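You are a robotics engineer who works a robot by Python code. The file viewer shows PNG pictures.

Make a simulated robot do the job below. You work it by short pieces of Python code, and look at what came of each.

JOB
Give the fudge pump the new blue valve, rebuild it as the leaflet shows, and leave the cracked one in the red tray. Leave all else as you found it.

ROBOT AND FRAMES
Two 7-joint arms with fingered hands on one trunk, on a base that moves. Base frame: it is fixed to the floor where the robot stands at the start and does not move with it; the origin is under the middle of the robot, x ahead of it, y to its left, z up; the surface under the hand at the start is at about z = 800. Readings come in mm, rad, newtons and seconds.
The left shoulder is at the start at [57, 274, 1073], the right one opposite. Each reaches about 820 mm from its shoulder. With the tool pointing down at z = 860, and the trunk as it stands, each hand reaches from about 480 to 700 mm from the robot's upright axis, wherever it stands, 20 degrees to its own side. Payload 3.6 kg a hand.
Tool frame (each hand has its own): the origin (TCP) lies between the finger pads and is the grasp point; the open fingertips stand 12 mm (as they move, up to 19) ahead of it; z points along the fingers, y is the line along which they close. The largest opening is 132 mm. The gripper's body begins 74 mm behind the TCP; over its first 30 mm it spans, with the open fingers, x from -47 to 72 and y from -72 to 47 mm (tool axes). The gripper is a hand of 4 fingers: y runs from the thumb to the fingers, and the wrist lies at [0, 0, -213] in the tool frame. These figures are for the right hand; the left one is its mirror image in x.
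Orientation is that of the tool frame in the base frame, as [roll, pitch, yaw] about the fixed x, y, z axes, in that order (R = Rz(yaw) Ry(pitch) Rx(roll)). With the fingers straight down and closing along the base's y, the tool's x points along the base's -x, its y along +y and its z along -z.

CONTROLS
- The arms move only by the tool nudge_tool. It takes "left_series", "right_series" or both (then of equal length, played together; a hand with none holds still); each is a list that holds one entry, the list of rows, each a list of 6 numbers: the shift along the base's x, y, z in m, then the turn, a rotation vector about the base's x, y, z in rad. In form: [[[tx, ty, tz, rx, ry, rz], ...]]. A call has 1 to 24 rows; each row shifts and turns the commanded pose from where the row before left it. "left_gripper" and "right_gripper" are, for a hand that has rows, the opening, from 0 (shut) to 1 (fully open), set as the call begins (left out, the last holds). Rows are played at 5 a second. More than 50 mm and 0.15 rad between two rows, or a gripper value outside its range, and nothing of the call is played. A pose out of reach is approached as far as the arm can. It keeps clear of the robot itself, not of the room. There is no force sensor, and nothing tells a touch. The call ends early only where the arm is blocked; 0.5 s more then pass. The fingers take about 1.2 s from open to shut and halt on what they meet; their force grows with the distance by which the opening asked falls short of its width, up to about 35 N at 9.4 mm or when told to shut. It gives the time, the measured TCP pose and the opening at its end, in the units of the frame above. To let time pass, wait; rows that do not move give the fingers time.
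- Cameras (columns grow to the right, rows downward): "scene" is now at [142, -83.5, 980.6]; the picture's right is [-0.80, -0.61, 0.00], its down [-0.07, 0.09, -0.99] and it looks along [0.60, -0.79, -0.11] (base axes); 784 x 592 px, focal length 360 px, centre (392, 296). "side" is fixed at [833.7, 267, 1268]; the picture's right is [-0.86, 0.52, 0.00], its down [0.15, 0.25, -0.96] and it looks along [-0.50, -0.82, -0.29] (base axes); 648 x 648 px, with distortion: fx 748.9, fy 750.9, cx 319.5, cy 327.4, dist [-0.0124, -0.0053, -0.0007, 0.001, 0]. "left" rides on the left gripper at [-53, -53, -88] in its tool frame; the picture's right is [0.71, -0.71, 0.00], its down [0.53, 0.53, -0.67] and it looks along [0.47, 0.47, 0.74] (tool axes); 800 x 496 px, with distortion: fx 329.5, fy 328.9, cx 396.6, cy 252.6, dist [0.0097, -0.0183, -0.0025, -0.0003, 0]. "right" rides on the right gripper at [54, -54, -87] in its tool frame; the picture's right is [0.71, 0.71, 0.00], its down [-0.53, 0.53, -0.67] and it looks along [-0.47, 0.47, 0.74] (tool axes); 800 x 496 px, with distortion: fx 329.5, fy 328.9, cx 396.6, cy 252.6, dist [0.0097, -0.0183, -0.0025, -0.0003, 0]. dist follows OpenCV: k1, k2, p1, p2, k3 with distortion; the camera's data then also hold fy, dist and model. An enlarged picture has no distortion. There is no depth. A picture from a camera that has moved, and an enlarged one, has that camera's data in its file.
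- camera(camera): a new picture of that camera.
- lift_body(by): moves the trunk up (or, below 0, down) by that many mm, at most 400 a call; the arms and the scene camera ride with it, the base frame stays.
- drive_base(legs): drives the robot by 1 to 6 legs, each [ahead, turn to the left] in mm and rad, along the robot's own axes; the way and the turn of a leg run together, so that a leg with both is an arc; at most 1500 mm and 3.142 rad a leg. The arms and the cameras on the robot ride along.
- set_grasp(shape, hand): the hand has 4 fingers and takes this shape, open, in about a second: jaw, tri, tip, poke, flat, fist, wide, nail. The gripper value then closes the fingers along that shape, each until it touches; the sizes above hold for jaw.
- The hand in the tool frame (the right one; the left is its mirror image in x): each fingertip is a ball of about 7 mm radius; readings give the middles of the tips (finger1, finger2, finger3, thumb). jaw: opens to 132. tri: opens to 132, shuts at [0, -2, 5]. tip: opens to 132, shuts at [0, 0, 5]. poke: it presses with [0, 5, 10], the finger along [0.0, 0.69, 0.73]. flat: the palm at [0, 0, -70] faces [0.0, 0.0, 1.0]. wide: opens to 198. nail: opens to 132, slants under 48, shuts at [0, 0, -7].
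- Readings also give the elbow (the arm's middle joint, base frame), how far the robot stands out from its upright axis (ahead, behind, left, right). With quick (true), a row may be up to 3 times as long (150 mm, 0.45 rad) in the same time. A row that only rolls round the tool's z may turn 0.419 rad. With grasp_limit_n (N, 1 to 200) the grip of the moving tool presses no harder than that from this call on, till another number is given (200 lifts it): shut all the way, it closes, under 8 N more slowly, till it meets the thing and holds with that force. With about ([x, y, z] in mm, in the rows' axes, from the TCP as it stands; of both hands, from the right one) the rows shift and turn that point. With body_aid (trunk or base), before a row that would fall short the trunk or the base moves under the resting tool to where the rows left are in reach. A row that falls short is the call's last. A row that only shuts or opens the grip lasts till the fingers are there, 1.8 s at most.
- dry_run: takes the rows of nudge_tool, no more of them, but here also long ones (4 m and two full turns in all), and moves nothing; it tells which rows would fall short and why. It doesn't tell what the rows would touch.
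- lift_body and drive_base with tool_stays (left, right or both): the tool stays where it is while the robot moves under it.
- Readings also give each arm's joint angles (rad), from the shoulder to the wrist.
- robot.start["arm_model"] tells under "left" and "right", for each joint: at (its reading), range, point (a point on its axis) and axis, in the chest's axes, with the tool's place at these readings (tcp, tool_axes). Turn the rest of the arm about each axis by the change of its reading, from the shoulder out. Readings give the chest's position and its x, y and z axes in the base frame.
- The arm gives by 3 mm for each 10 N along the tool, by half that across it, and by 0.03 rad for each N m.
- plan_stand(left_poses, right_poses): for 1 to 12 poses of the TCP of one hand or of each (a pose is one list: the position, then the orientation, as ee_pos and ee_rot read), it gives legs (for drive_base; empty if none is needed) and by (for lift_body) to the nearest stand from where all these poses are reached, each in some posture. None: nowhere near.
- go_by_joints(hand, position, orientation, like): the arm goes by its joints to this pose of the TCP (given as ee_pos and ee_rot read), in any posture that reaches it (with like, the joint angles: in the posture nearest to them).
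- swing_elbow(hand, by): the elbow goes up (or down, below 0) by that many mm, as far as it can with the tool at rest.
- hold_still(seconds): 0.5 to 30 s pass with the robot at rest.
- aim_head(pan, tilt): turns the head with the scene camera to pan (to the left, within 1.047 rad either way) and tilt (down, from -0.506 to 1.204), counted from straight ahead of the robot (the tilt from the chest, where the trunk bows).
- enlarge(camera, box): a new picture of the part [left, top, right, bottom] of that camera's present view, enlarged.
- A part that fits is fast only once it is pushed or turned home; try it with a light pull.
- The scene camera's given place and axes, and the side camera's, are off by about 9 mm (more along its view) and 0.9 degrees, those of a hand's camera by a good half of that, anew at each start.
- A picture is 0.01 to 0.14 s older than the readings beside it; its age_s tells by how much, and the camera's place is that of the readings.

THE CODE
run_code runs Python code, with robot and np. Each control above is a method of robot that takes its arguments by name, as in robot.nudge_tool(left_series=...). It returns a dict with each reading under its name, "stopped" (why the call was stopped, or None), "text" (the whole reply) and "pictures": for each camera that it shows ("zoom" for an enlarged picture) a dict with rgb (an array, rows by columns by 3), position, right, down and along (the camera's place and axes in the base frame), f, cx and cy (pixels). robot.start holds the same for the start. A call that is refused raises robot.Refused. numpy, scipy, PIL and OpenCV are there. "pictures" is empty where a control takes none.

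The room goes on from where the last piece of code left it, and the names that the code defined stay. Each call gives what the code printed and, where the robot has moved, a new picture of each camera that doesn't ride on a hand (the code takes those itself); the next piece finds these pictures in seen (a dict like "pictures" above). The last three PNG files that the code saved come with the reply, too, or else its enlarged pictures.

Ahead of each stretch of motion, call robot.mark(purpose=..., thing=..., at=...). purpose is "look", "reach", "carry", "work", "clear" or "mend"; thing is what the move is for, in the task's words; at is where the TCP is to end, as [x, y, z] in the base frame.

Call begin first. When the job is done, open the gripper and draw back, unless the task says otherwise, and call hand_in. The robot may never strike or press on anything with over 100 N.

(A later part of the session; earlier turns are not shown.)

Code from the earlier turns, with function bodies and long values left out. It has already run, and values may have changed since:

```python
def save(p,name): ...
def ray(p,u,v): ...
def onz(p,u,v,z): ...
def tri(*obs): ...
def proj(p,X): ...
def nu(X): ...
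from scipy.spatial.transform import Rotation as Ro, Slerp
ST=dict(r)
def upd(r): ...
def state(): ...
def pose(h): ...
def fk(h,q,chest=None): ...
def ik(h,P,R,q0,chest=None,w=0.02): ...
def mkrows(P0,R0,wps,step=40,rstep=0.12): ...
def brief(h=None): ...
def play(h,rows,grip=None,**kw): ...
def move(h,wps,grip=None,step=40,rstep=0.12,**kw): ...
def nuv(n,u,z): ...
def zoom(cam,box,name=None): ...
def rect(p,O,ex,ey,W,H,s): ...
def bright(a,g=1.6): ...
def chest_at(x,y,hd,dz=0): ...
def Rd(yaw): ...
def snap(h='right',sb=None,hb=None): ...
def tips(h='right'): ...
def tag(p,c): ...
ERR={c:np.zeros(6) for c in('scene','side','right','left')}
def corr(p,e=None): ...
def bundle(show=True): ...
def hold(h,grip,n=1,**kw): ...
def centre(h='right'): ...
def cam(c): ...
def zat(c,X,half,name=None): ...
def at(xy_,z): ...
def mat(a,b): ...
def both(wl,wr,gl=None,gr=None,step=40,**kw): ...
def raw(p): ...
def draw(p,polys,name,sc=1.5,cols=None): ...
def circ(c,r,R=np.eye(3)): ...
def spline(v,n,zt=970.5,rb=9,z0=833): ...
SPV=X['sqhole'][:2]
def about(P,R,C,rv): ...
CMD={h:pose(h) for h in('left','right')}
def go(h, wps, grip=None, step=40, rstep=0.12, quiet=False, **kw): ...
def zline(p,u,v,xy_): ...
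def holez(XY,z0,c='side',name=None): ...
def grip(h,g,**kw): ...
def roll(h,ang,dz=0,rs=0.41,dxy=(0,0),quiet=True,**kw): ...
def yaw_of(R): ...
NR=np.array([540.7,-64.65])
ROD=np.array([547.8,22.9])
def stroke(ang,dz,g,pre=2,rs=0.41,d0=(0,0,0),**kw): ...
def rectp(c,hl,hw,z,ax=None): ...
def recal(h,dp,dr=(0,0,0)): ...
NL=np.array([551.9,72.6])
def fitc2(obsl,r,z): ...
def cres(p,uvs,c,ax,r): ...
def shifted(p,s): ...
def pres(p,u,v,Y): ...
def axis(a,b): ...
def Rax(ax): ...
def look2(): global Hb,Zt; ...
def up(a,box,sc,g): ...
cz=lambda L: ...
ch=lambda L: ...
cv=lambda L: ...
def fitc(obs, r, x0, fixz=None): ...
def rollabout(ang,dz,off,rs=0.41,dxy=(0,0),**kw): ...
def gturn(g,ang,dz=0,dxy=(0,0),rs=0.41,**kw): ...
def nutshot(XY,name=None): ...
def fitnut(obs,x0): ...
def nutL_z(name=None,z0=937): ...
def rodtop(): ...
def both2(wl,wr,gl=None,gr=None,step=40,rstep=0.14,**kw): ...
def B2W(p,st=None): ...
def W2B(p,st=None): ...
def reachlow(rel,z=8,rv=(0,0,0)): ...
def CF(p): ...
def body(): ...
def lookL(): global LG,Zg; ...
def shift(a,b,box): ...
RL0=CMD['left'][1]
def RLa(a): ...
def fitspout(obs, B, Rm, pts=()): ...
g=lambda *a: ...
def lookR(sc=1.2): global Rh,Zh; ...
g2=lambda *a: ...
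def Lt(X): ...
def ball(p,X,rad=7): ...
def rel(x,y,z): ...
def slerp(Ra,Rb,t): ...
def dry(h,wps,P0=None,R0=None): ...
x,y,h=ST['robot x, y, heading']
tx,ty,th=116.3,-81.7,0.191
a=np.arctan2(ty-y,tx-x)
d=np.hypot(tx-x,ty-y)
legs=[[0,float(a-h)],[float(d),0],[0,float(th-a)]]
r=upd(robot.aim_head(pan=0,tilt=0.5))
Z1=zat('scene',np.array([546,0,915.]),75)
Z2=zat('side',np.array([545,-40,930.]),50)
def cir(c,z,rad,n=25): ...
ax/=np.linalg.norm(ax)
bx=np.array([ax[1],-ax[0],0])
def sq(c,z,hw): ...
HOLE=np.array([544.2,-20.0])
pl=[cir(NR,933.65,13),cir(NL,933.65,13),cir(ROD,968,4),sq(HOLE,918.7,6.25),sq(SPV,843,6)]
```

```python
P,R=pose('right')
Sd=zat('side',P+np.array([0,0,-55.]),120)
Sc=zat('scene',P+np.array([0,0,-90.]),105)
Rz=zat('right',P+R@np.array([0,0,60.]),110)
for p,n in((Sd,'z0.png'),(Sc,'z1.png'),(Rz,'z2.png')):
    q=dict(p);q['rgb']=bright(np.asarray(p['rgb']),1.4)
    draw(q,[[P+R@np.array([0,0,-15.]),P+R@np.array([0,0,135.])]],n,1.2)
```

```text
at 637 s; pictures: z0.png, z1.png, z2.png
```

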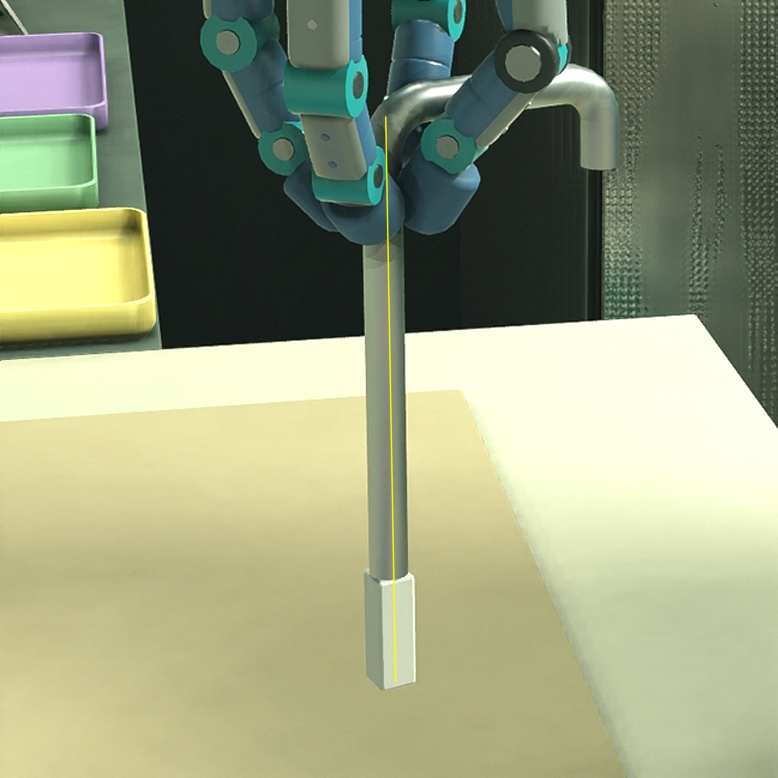

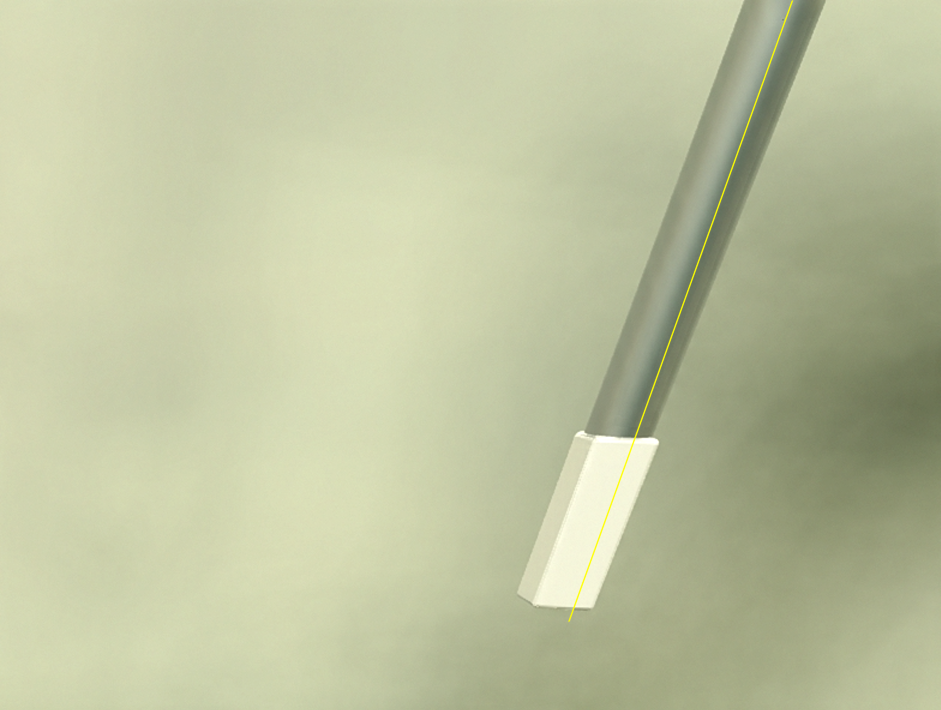

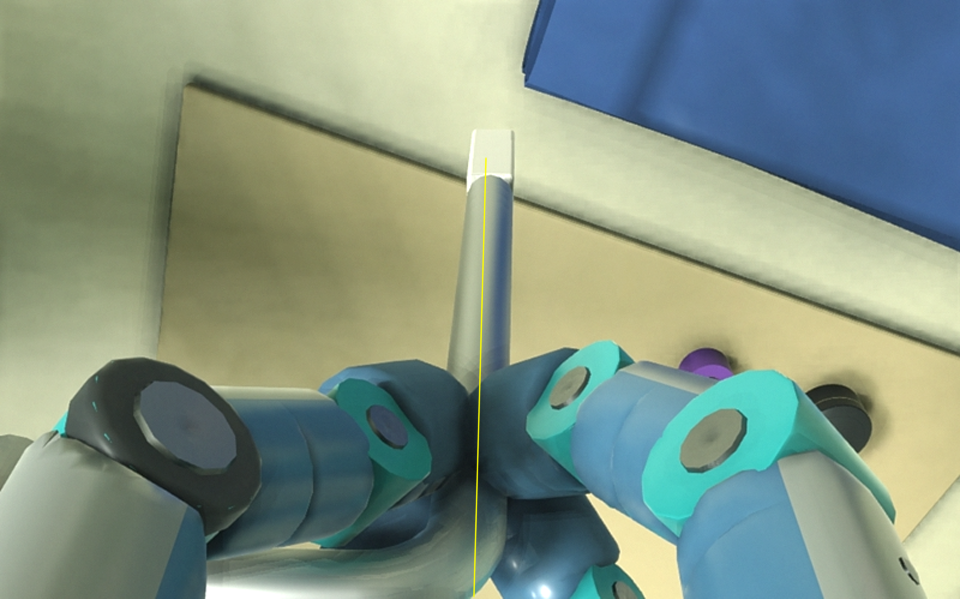

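```python
def G(p,u,v):return (p,)+g2((u,v))[0]
fb,e1=tri(G(Sd,391.5,679.5),G(Sc,555.5,601));ftp,e2=tri(G(Sd,389,574),G(Sc,618,436.5))
print(fb,e1,ftp,e2,R.T@(fb-P),R.T@(ftp-P))
rT=R@np.array([-1,-1,0])/2**.5;uT=-R[:,2];nT=np.cross(uT,rT);Rm=np.c_[rT,nT,uT]
B0=P+uT*18
obs=[(Sd,'leg',g2((384.5,260),(388,560))),(Sc,'leg',g2((784,0),(622,430))),(Rz,'leg',g2((491,185),(479,365))),(Sd,'run',g2((440,97),(560,84)))]
for L in (152,153.5,155):
    pts=[(Sd,(0,0,-L),g2((391.5,679.5))[0]),(Sc,(0,0,-L),g2((555.5,601))[0]),(Sd,(61,0,-26.5),g2((599,166))[0]),(Rz,(0,-5,-L),g2((493,130))[0])]
    Bs,Rs,x,res=fitspout(obs,B0,Rm,pts)
    print(L,R.T@(Bs-P),R.T@(Bs-Rs[:,2]*L-P),x,res,np.arctan2(Rs[1,0],Rs[0,0]))
print(np.arctan2(rT[1],rT[0]),np.arctan2(-bx[1],-bx[0]))
```

```text
[ 569.  -226.2  960.1] [0.4, 0.4] [ 568.8 -227.   989.1] [0.2, 0.2] [  3.38  -0.21 132.2 ] [  2.69   0.19 103.2 ]
152 [ -0.39  -0.81 -19.06] [  2.95   0.25 132.9 ] [-0.83  0.33  1.06  0.93 -2.12  5.45] [ 3.9  1.6 -0.4  0.2 -1.6 -2.   3.9  6.9 -1.  -0.1  0.4  4.7  1.   4.9
  0.8 -0.4] -3.128546437741667
153.5 [ -0.23  -1.18 -19.87] [  2.9    0.56 133.59] [-0.97  0.71  1.87  0.5  -2.29  4.78] [ 4.4  1.2 -1.1  0.6 -2.1 -1.8  6.1  8.6 -1.9  1.7  0.3  7.6  2.5  3.2
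  1.6 -0.2] -3.1352150915568813
155 [ -0.05  -1.56 -20.67] [  2.84   0.86 134.28] [-1.09  1.11  2.68  0.07 -2.44  4.08] [ 4.9  0.7 -1.9  1.1 -2.6 -1.6  8.2 10.2 -2.7  3.5  0.3 10.6  4.   1.5
  2.3 -0. ] 3.1409735596549404
3.100195124328977 3.060170151163221
at 637 s; pictures: none, as the robot has not moved
```

```python
L=152
pts=[(Sd,(0,0,-L),g2((391.5,679.5))[0]),(Sc,(0,0,-L),g2((555.5,601))[0]),(Sd,(61,0,-26.5),g2((599,166))[0]),(Rz,(0,-5,-L),g2((493,130))[0])]
Bs,Rs,x,res=fitspout(obs,B0,Rm,pts)
def footpolys(Bc,Q,L=152,hw=5.2,fl=29):
    cs=[(1,1),(1,-1),(-1,-1),(-1,1),(1,1)]
    o=[[Bc+Q@np.array([a*hw,b*hw,-L+zz]) for a,b in cs] for zz in (0,fl)]
    o+=[[Bc+Q@np.array([a*hw,b*hw,-L+zz]) for zz in (0,fl)] for a,b in cs[:4]]
    return o
Sd2=zat('side',fb+[0,0,14],28);Sc2=zat('scene',fb+[0,0,14],40)
for p,n in((Sd2,'z0.png'),(Sc2,'z1.png')):
    draw(p,footpolys(Bs,Rs),n,1.2)
# tool-frame spout
Bt=R.T@(Bs-P);Qt=R.T@Rs
Qgoal=np.c_[-bx,np.cross([0,0,1.],-bx),[0,0,1.]]
RS=Qgoal@Qt.T
footT=Bt-Qt[:,2]*L
def tcp_for(xy,z):return np.array([xy[0],xy[1],z])-RS@footT
print(tcp_for(HOLE,925),tcp_for(HOLE,815),Ro.from_matrix(RS@R.T).as_rotvec())
dry('right',[(tcp_for(HOLE+[2,-30],952),RS),(tcp_for(HOLE,925),RS),(tcp_for(HOLE,812),RS)])
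```

```text
[ 544.58  -20.55 1057.93] [544.58 -20.55 947.93] [-0.01  0.02 -0.09]
5 every row is in reach
right fingertips at the last pose, as now bent (base frame): [[549.0, -16.0, 941.0], [548.0, -28.0, 940.0], [536.0, -27.0, 941.0], [537.0, -14.0, 941.0]]
at 637 s; pictures: scene, side, z0.png, z1.png
```

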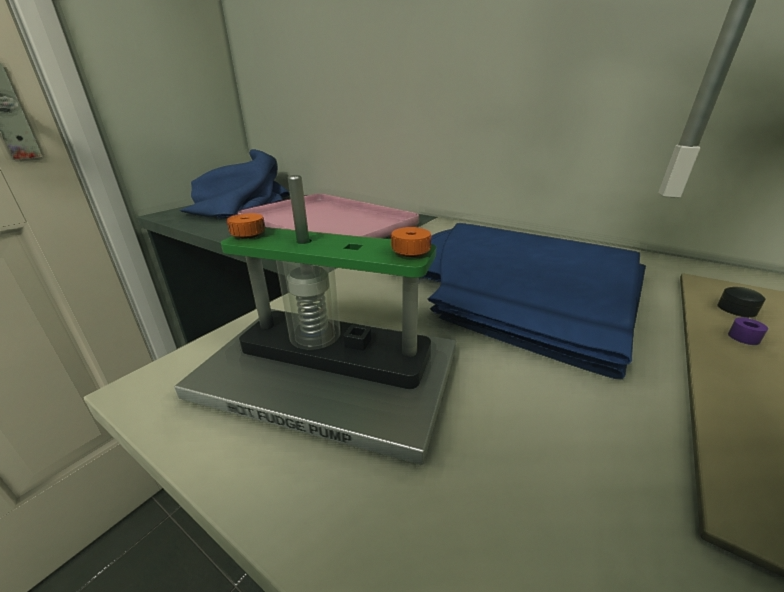

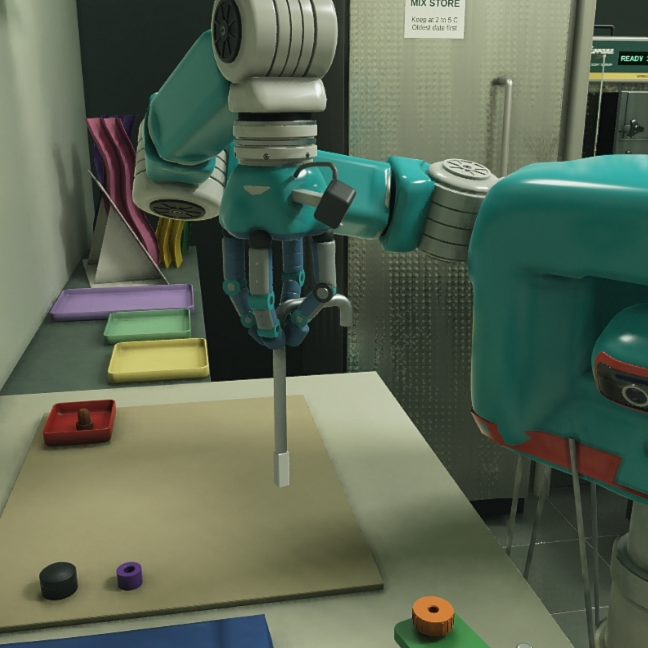

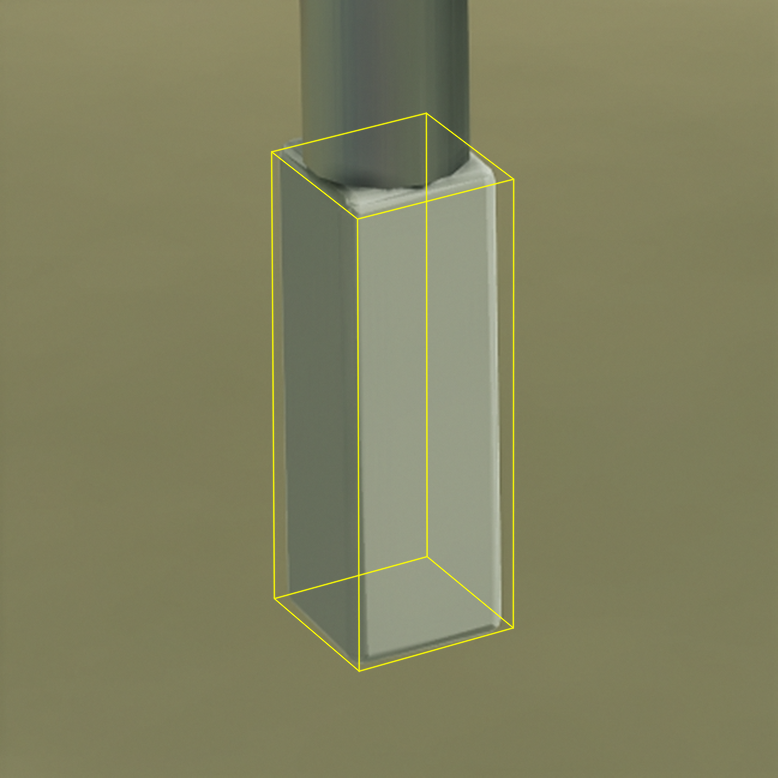

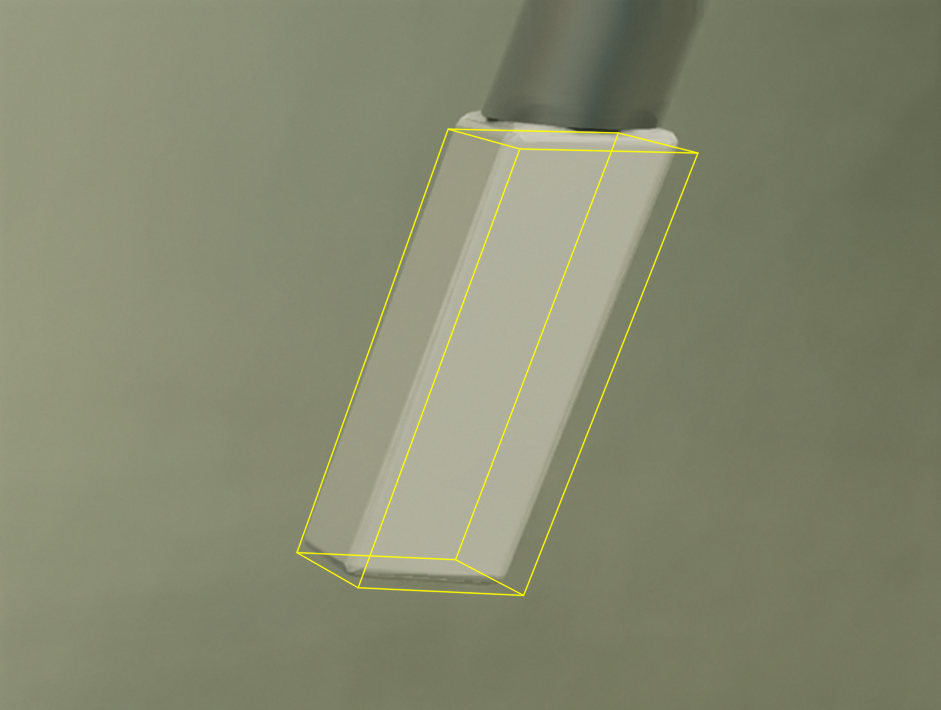

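```python
tgt=tcp_for(HOLE,925)
robot.mark(purpose="carry",thing="spout",at=[float(v) for v in tcp_for(HOLE,815)])
go('right',[(tcp_for(HOLE+[1,-25],950),RS,38),(tcp_for(HOLE,936),RS,16),(tgt,RS,8)])
def lookfoot(zc=922,hs=32,hr=45):
    global Sc2,Rz2,Sd2
    P,R=pose('right');c=np.array([HOLE[0],HOLE[1],zc])
    Sc2=zat('scene',c,hs);Rz2=zat('right',c,hr)
    pl=footpolys(P+R@Bt,R@Qt,hw=4.9)+[sq(HOLE,918.7,6.25),sq(SPV,843,6.25)]
    for p,n in((Sc2,'z0.png'),(Rz2,'z1.png')):
        q=dict(p);q['rgb']=bright(np.asarray(p['rgb']),1.3);draw(q,pl,n,1.2)
    print('foot',P+R@footT,'leg',(R@Qt)[:,2])
lookfoot()
Sd2=zat('side',np.array([544,-20,945.]),50);P,R=pose('right');draw(Sd2,footpolys(P+R@Bt,R@Qt,hw=4.9)+[sq(HOLE,918.7,6.25)],'z2.png',1.2)
```

```text
right at [ 541.5  -20.2 1059.2] err [-3.1  0.4  1.3] roterr(mrad) [ 3. -3.  3.] open 5.0 j7 -0.597 t 639.6
foot [541.49 -19.26 926.27] leg [-0. -0.  1.]
at 640 s; pictures: scene, side, z0.png, z1.png, z2.png
```

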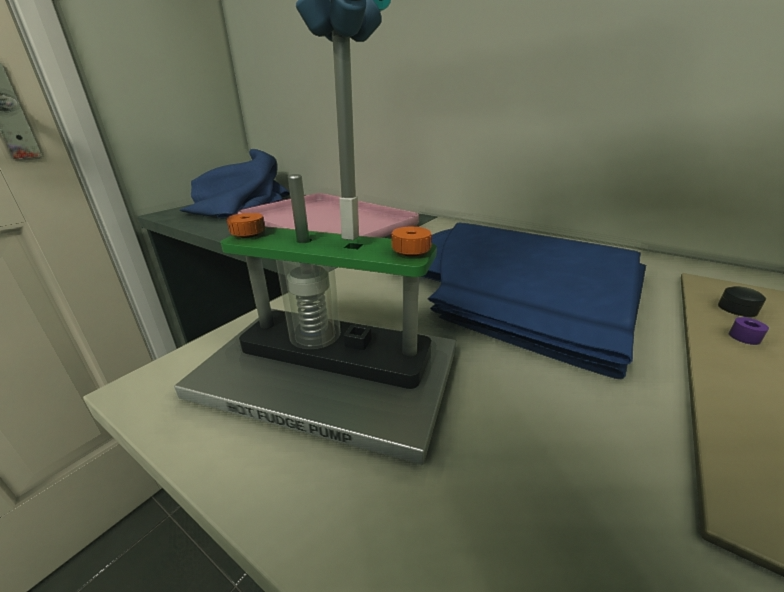

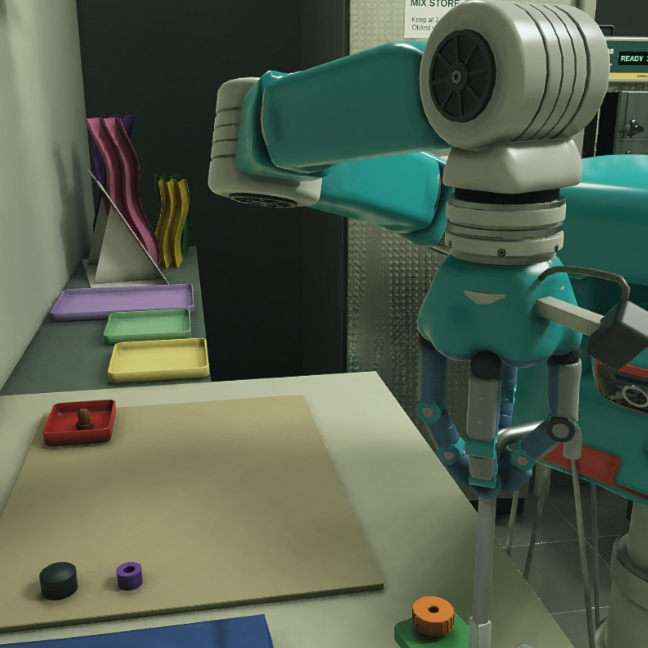

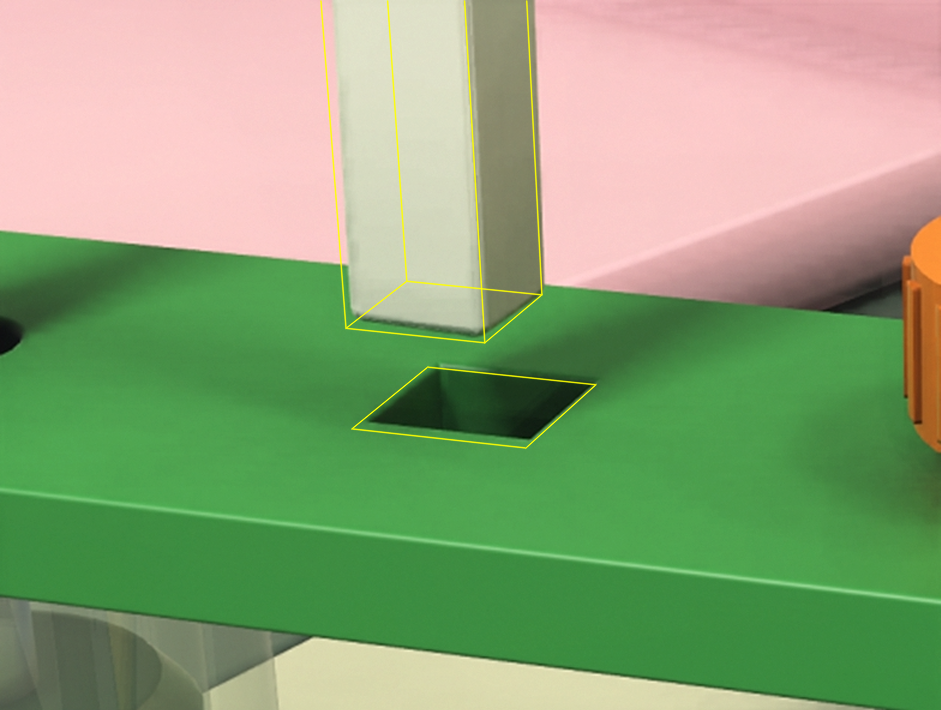

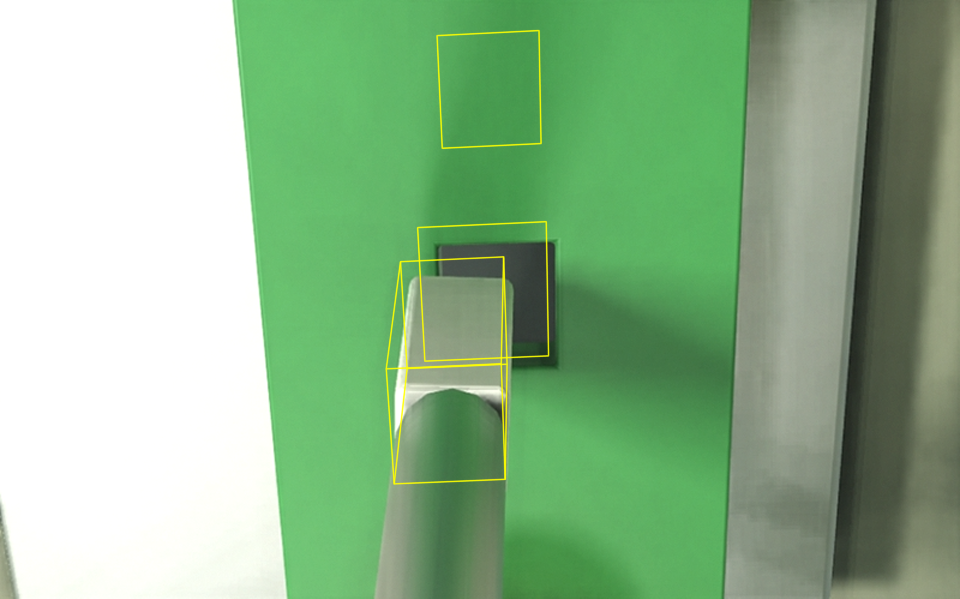

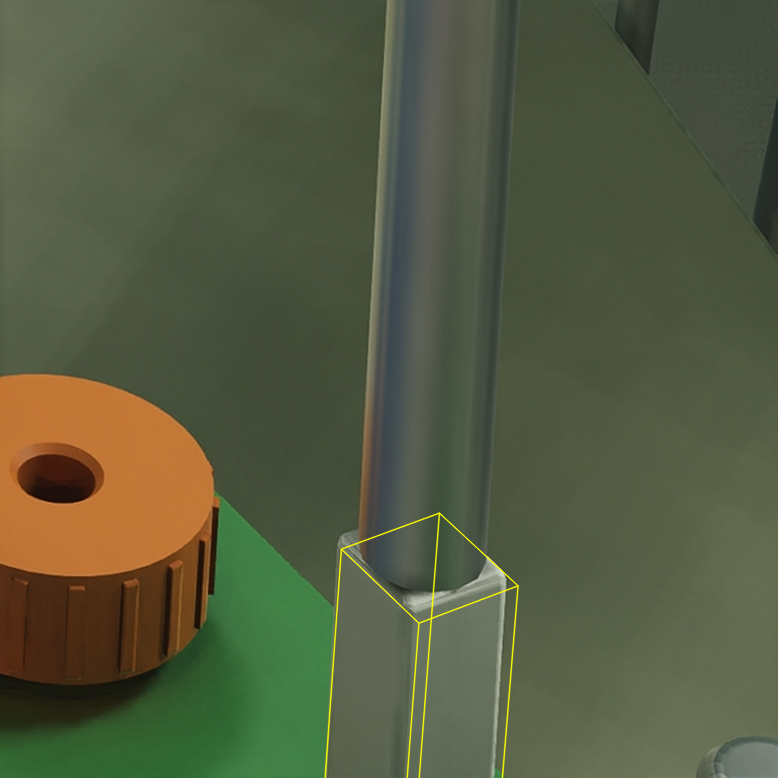

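```python
RS2=Ro.from_rotvec([0,0,0.045]).as_matrix()@RS
Pc=CMD['right'][0]+np.array([3.0,-0.5,-4.5])
go('right',[(Pc,RS2)])
lookfoot()
```

```text
right at [ 544.9  -21.6 1053.5] err [-2.7 -0.5  0.1] roterr(mrad) [-1. -1. -0.] open 5.1 j7 -0.648 t 640.3
foot [544.61 -21.2  920.57] leg [-0.  0.  1.]
at 640 s; pictures: scene, side, z0.png, z1.png
```

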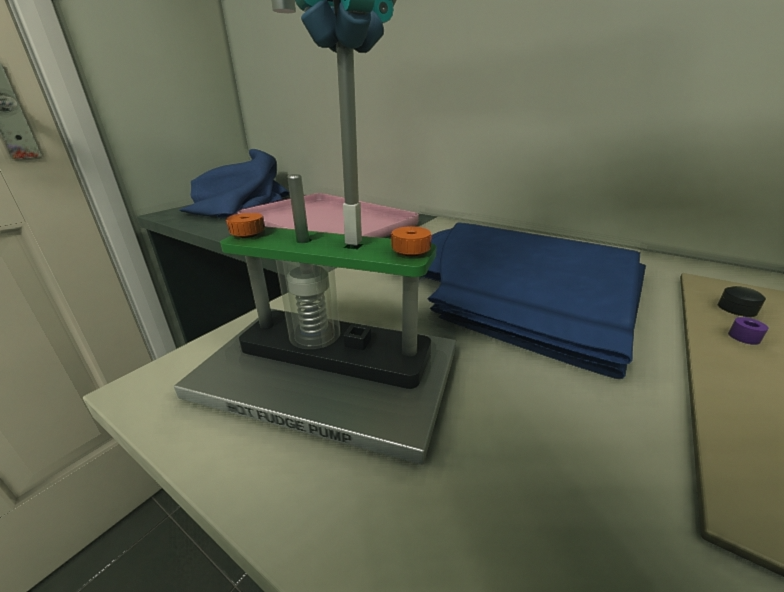

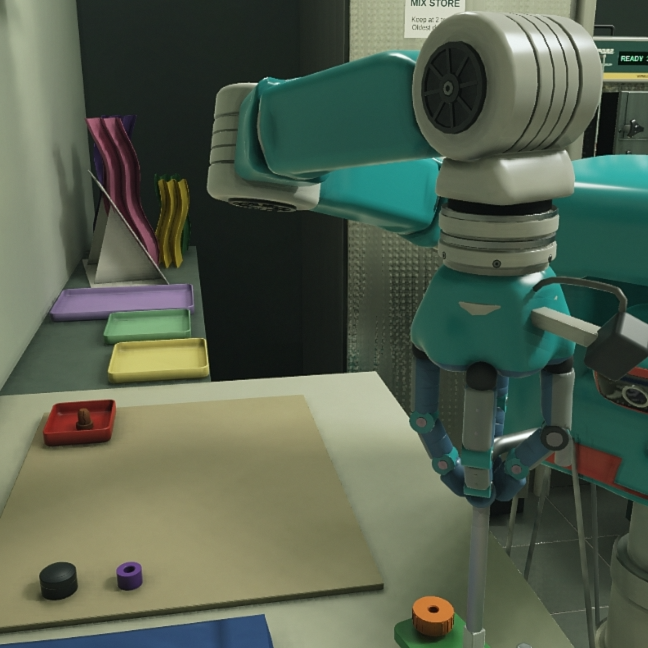

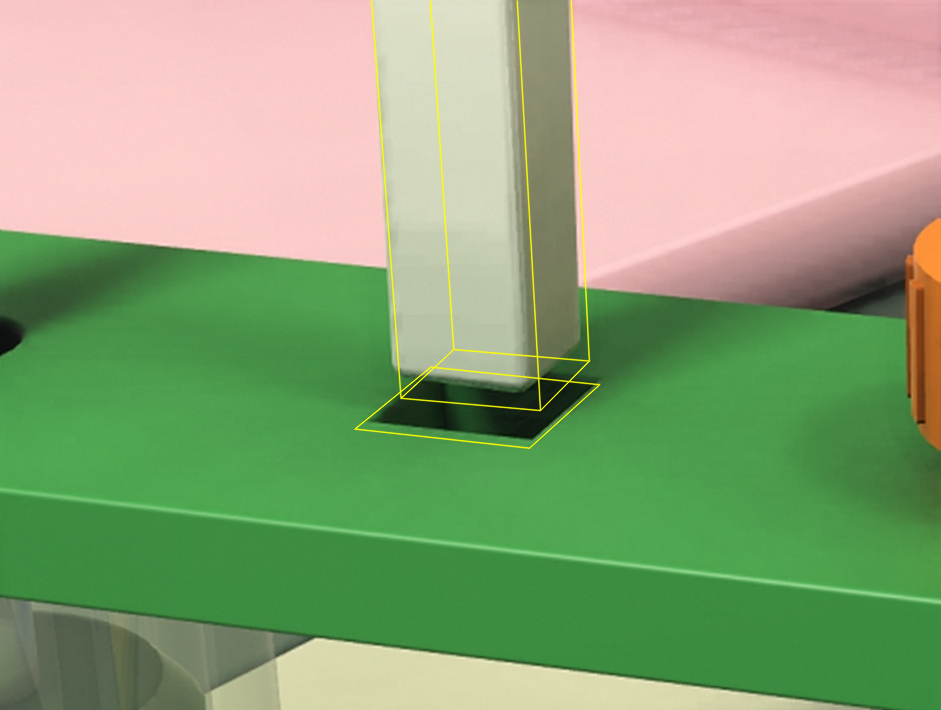

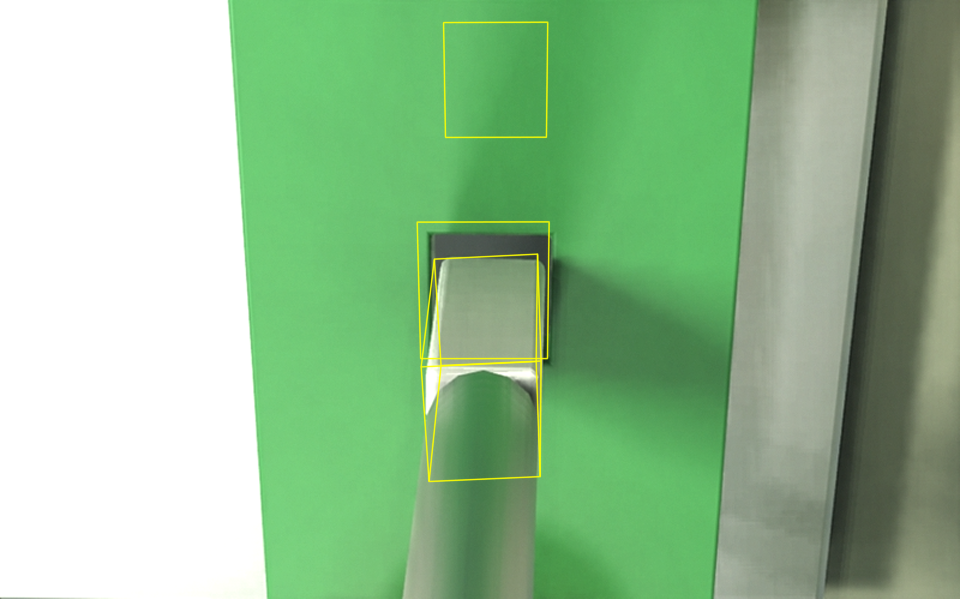

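```python
Pc=CMD['right'][0]+np.array([-0.2,0.4,-14])
go('right',[(Pc,RS2)],step=4)
lookfoot()
```

```text
right at [ 545.6  -21.3 1040.5] err [-1.8 -0.6  1.1] roterr(mrad) [-1. -1. -0.] open 4.6 j7 -0.641 t 641.6
foot [545.31 -20.9  907.57] leg [-0.  0.  1.]
at 642 s; pictures: scene, side, z0.png, z1.png
```

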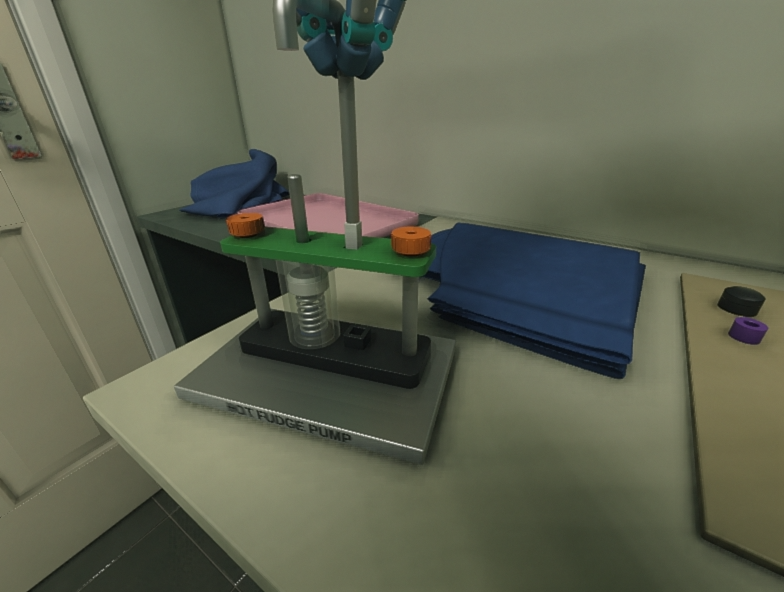

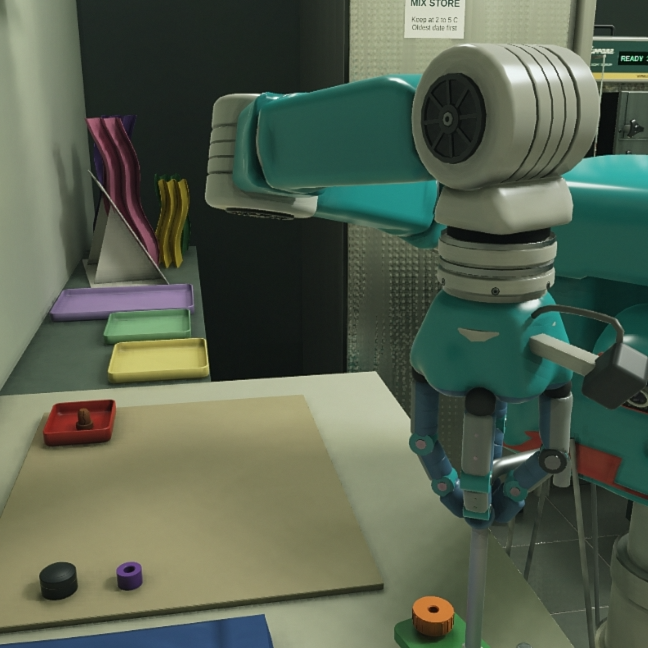

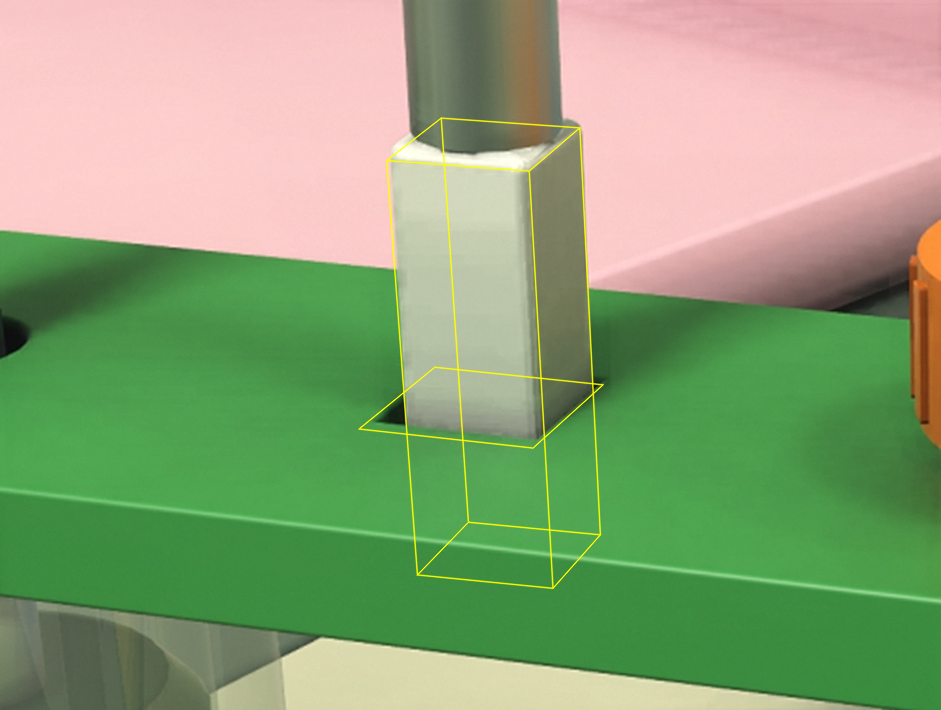

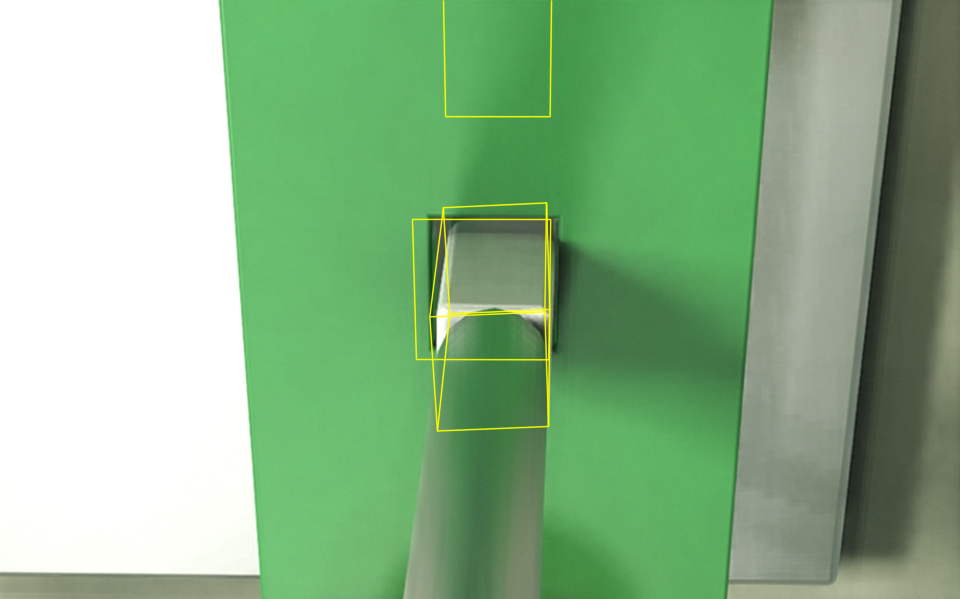

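```python
Sk=zat('scene',np.array([544.15,-19.19,840]),28)
q=dict(Sk);q['rgb']=bright(np.asarray(Sk['rgb']),2.6);draw(q,[sq(SPV,843,6.25)],'z0.png',1.2)
```

```text
at 642 s; pictures: z0.png
```

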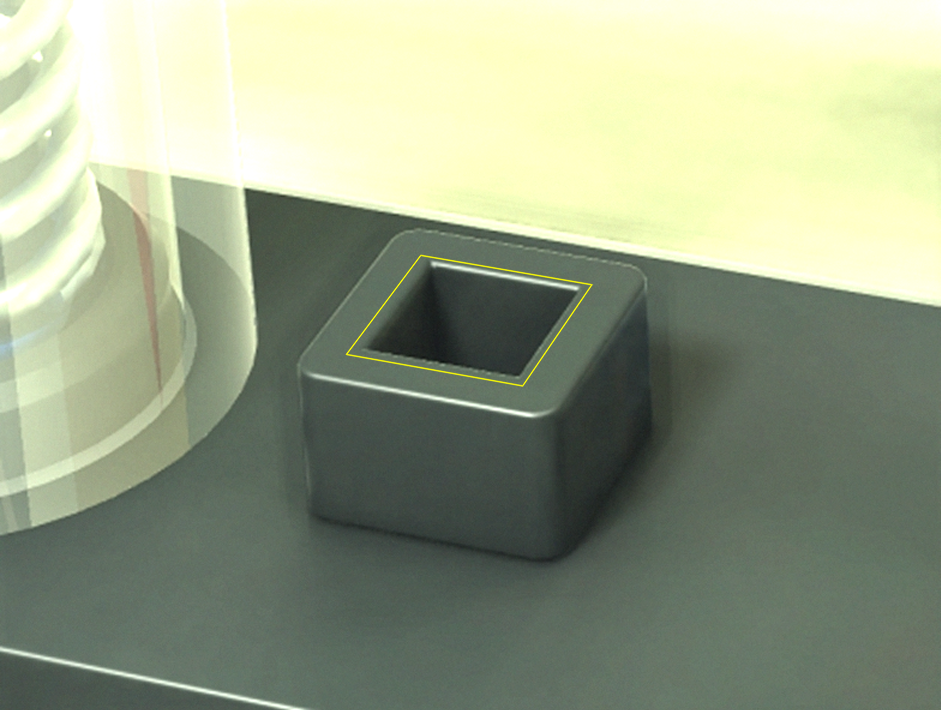

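```python
P0=CMD['right'][0]
go('right',[(P0+np.array([-0.7,1.0,-12]),RS2,6),(P0+np.array([-1.0,1.4,-52]),RS2,14),(P0+np.array([-1.0,1.4,-61]),RS2,5)])
def looksock(zc=846):
    global Sk,Sd2,Rz2
    P,R=pose('right')
    Sk=zat('scene',np.array([544.15,-19.19,zc]),28);pl=footpolys(P+R@Bt,R@Qt,hw=4.9)
    q=dict(Sk);q['rgb']=bright(np.asarray(Sk['rgb']),2.0);draw(q,[sq(SPV,843,5.5)]+pl[:1],'z0.png',1.2)
    Rz2=zat('right',np.array([544.15,-19.19,905]),80);q=dict(Rz2);q['rgb']=bright(np.asarray(Rz2['rgb']),1.2);draw(q,[sq(HOLE,918.7,6)],'z1.png',1.2)
    print('foot',P+R@footT,'leg',((R@Qt)[:,2]*1000).round(0),ST['right_fingertips'])
looksock()
```

```text
right at [544.2 -19.5 979.9] err [-2.2 -0.2  1.5] roterr(mrad) [-1. -1. -0.] open 5.2 j7 -0.614 t 643.7
foot [543.91 -19.1  846.97] leg [  -1.    1. 1000.] [[8.8, 0.4, 3.5], [-0.4, 8.0, 4.7], [-9.6, 0.2, 6.1], [-0.4, -9.1, 5.4]]
at 644 s; pictures: scene, side, z0.png, z1.png
```

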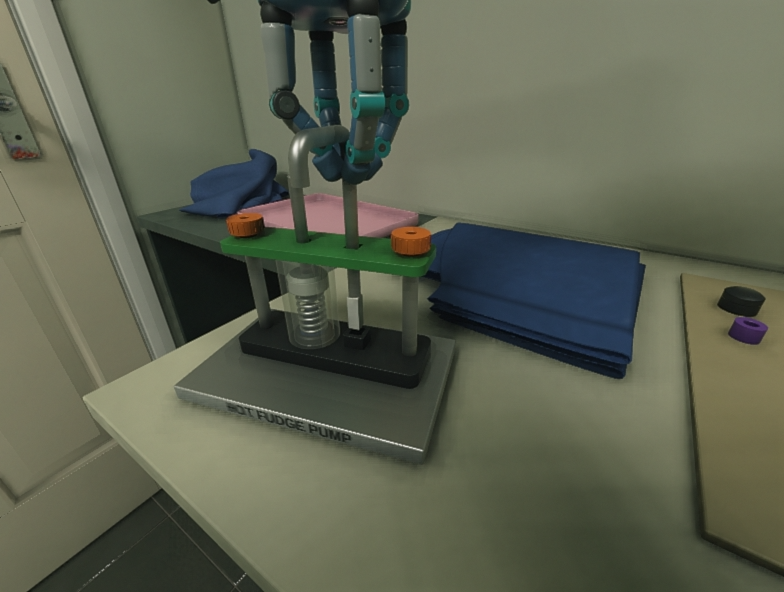

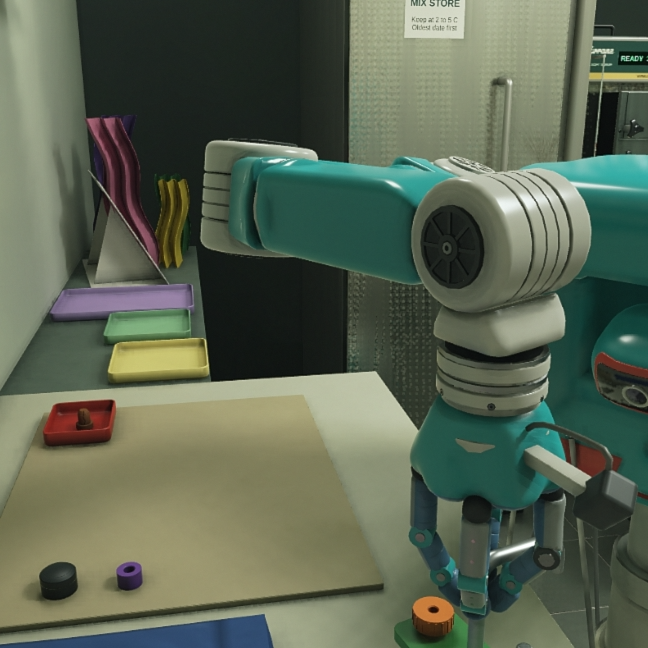

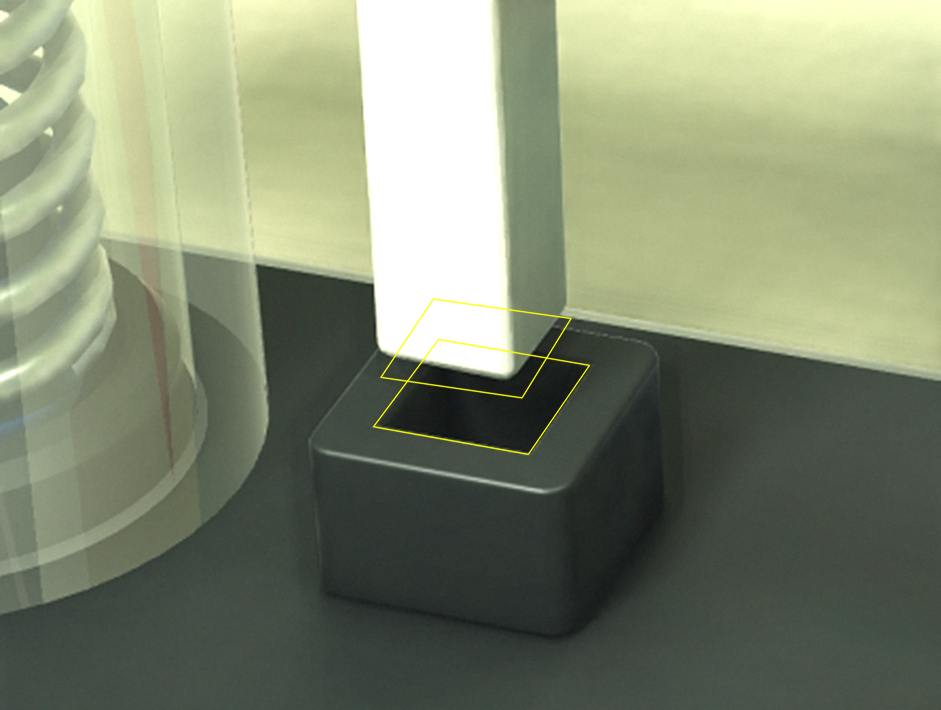

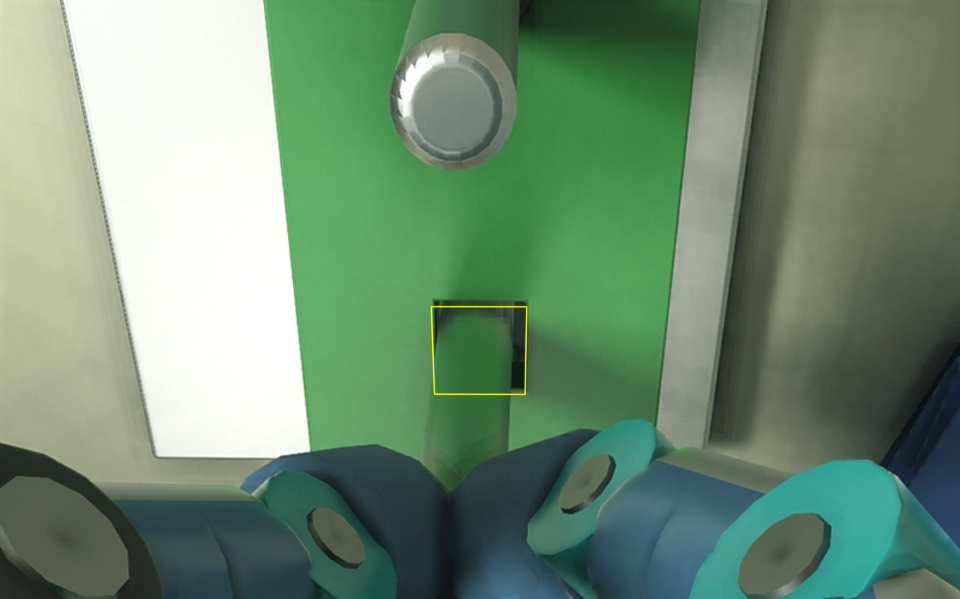

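```python
P0=CMD['right'][0]
go('right',[(P0+np.array([0.7,-0.15,-2]),RS2,2),(P0+np.array([0.7,-0.15,-14]),RS2,3)])
looksock()
```

```text
right at [546.9 -20.7 964.7] err [-0.2 -1.3  0.3] roterr(mrad) [-1. -1. -0.] open 4.8 j7 -0.618 t 645.4
foot [546.61 -20.3  831.77] leg [  -1.    1. 1000.] [[8.8, 0.4, 3.5], [-0.4, 8.0, 4.7], [-9.6, 0.2, 6.1], [-0.4, -9.1, 5.4]]
at 645 s; pictures: scene, side, z0.png, z1.png
```

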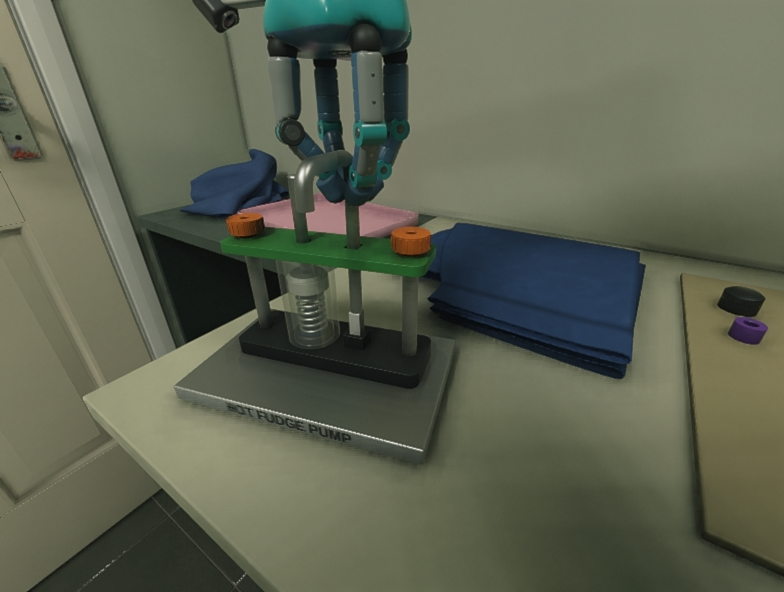

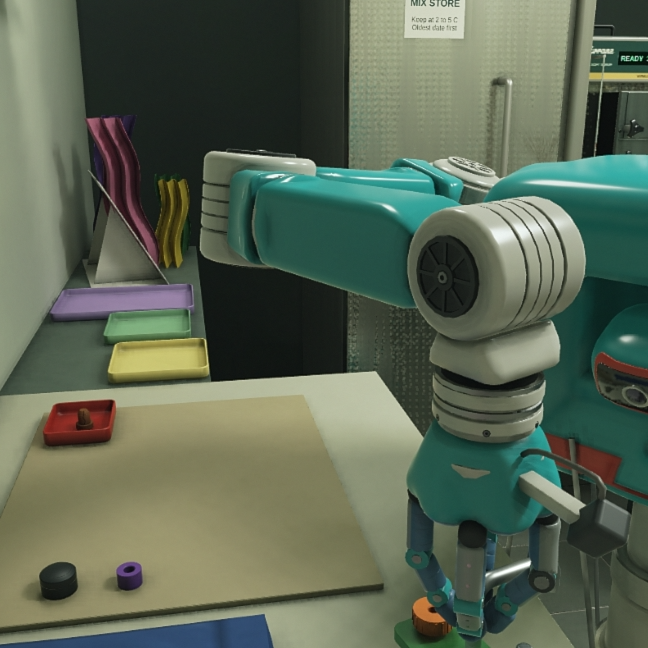

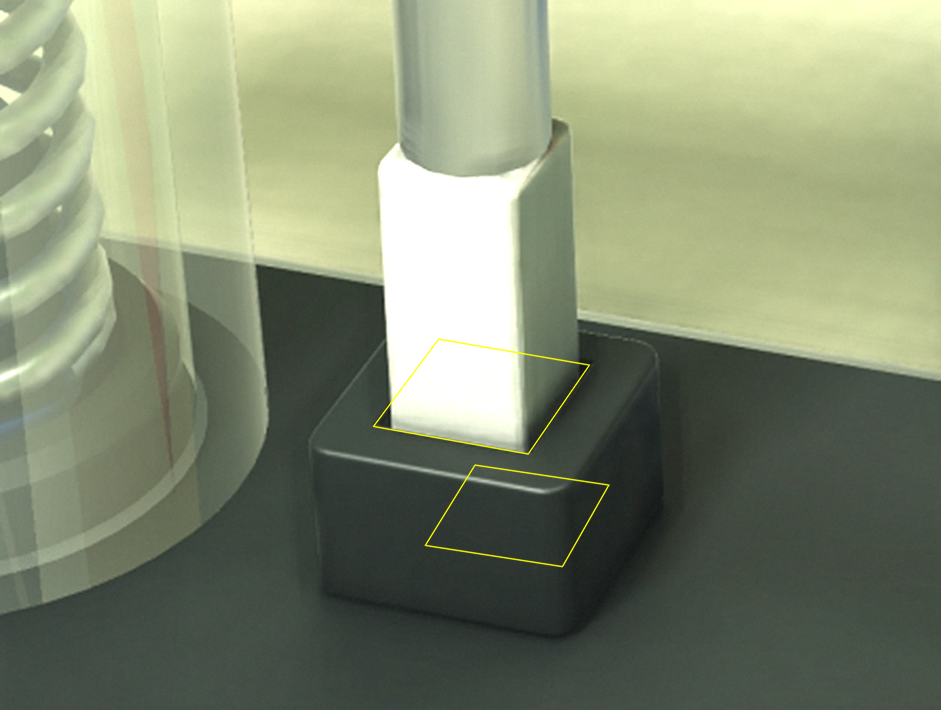

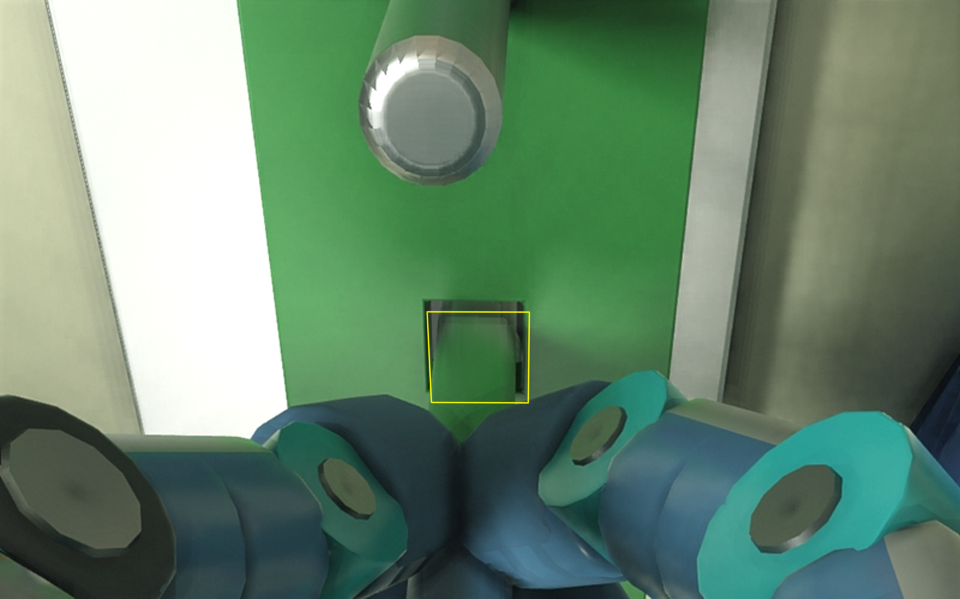

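```python
robot.mark(purpose="work",thing="spout",at=[545,-20,950])
P0=CMD['right'][0]
go('right',[(P0+np.array([-0.8,0.5,-16]),RS2,3)])
looksock()
P,R=pose('right')
Zn=zat('scene',np.array([510,-17,955.]),55)
Bseat=np.array([544.2,-19.2,970.5])
draw(Zn,[[Bseat,Bseat-bx*61,Bseat-bx*61-np.array([0,0,26.5])],[P+R@Bt,P+R@Bt-bx*61]],'z2.png',1.2,[(255,255,0),(255,0,0)])
```

```text
right at [546.1 -19.3 948.4] err [-0.2 -0.4 -0. ] roterr(mrad) [-1. -1. -0.] open 4.8 j7 -0.609 t 647.1
foot [545.81 -18.9  815.47] leg [  -1.    1. 1000.] [[8.8, 0.4, 3.5], [-0.4, 8.0, 4.7], [-9.6, 0.2, 6.1], [-0.4, -9.1, 5.4]]
at 647 s; pictures: scene, side, z0.png, z1.png, z2.png
```

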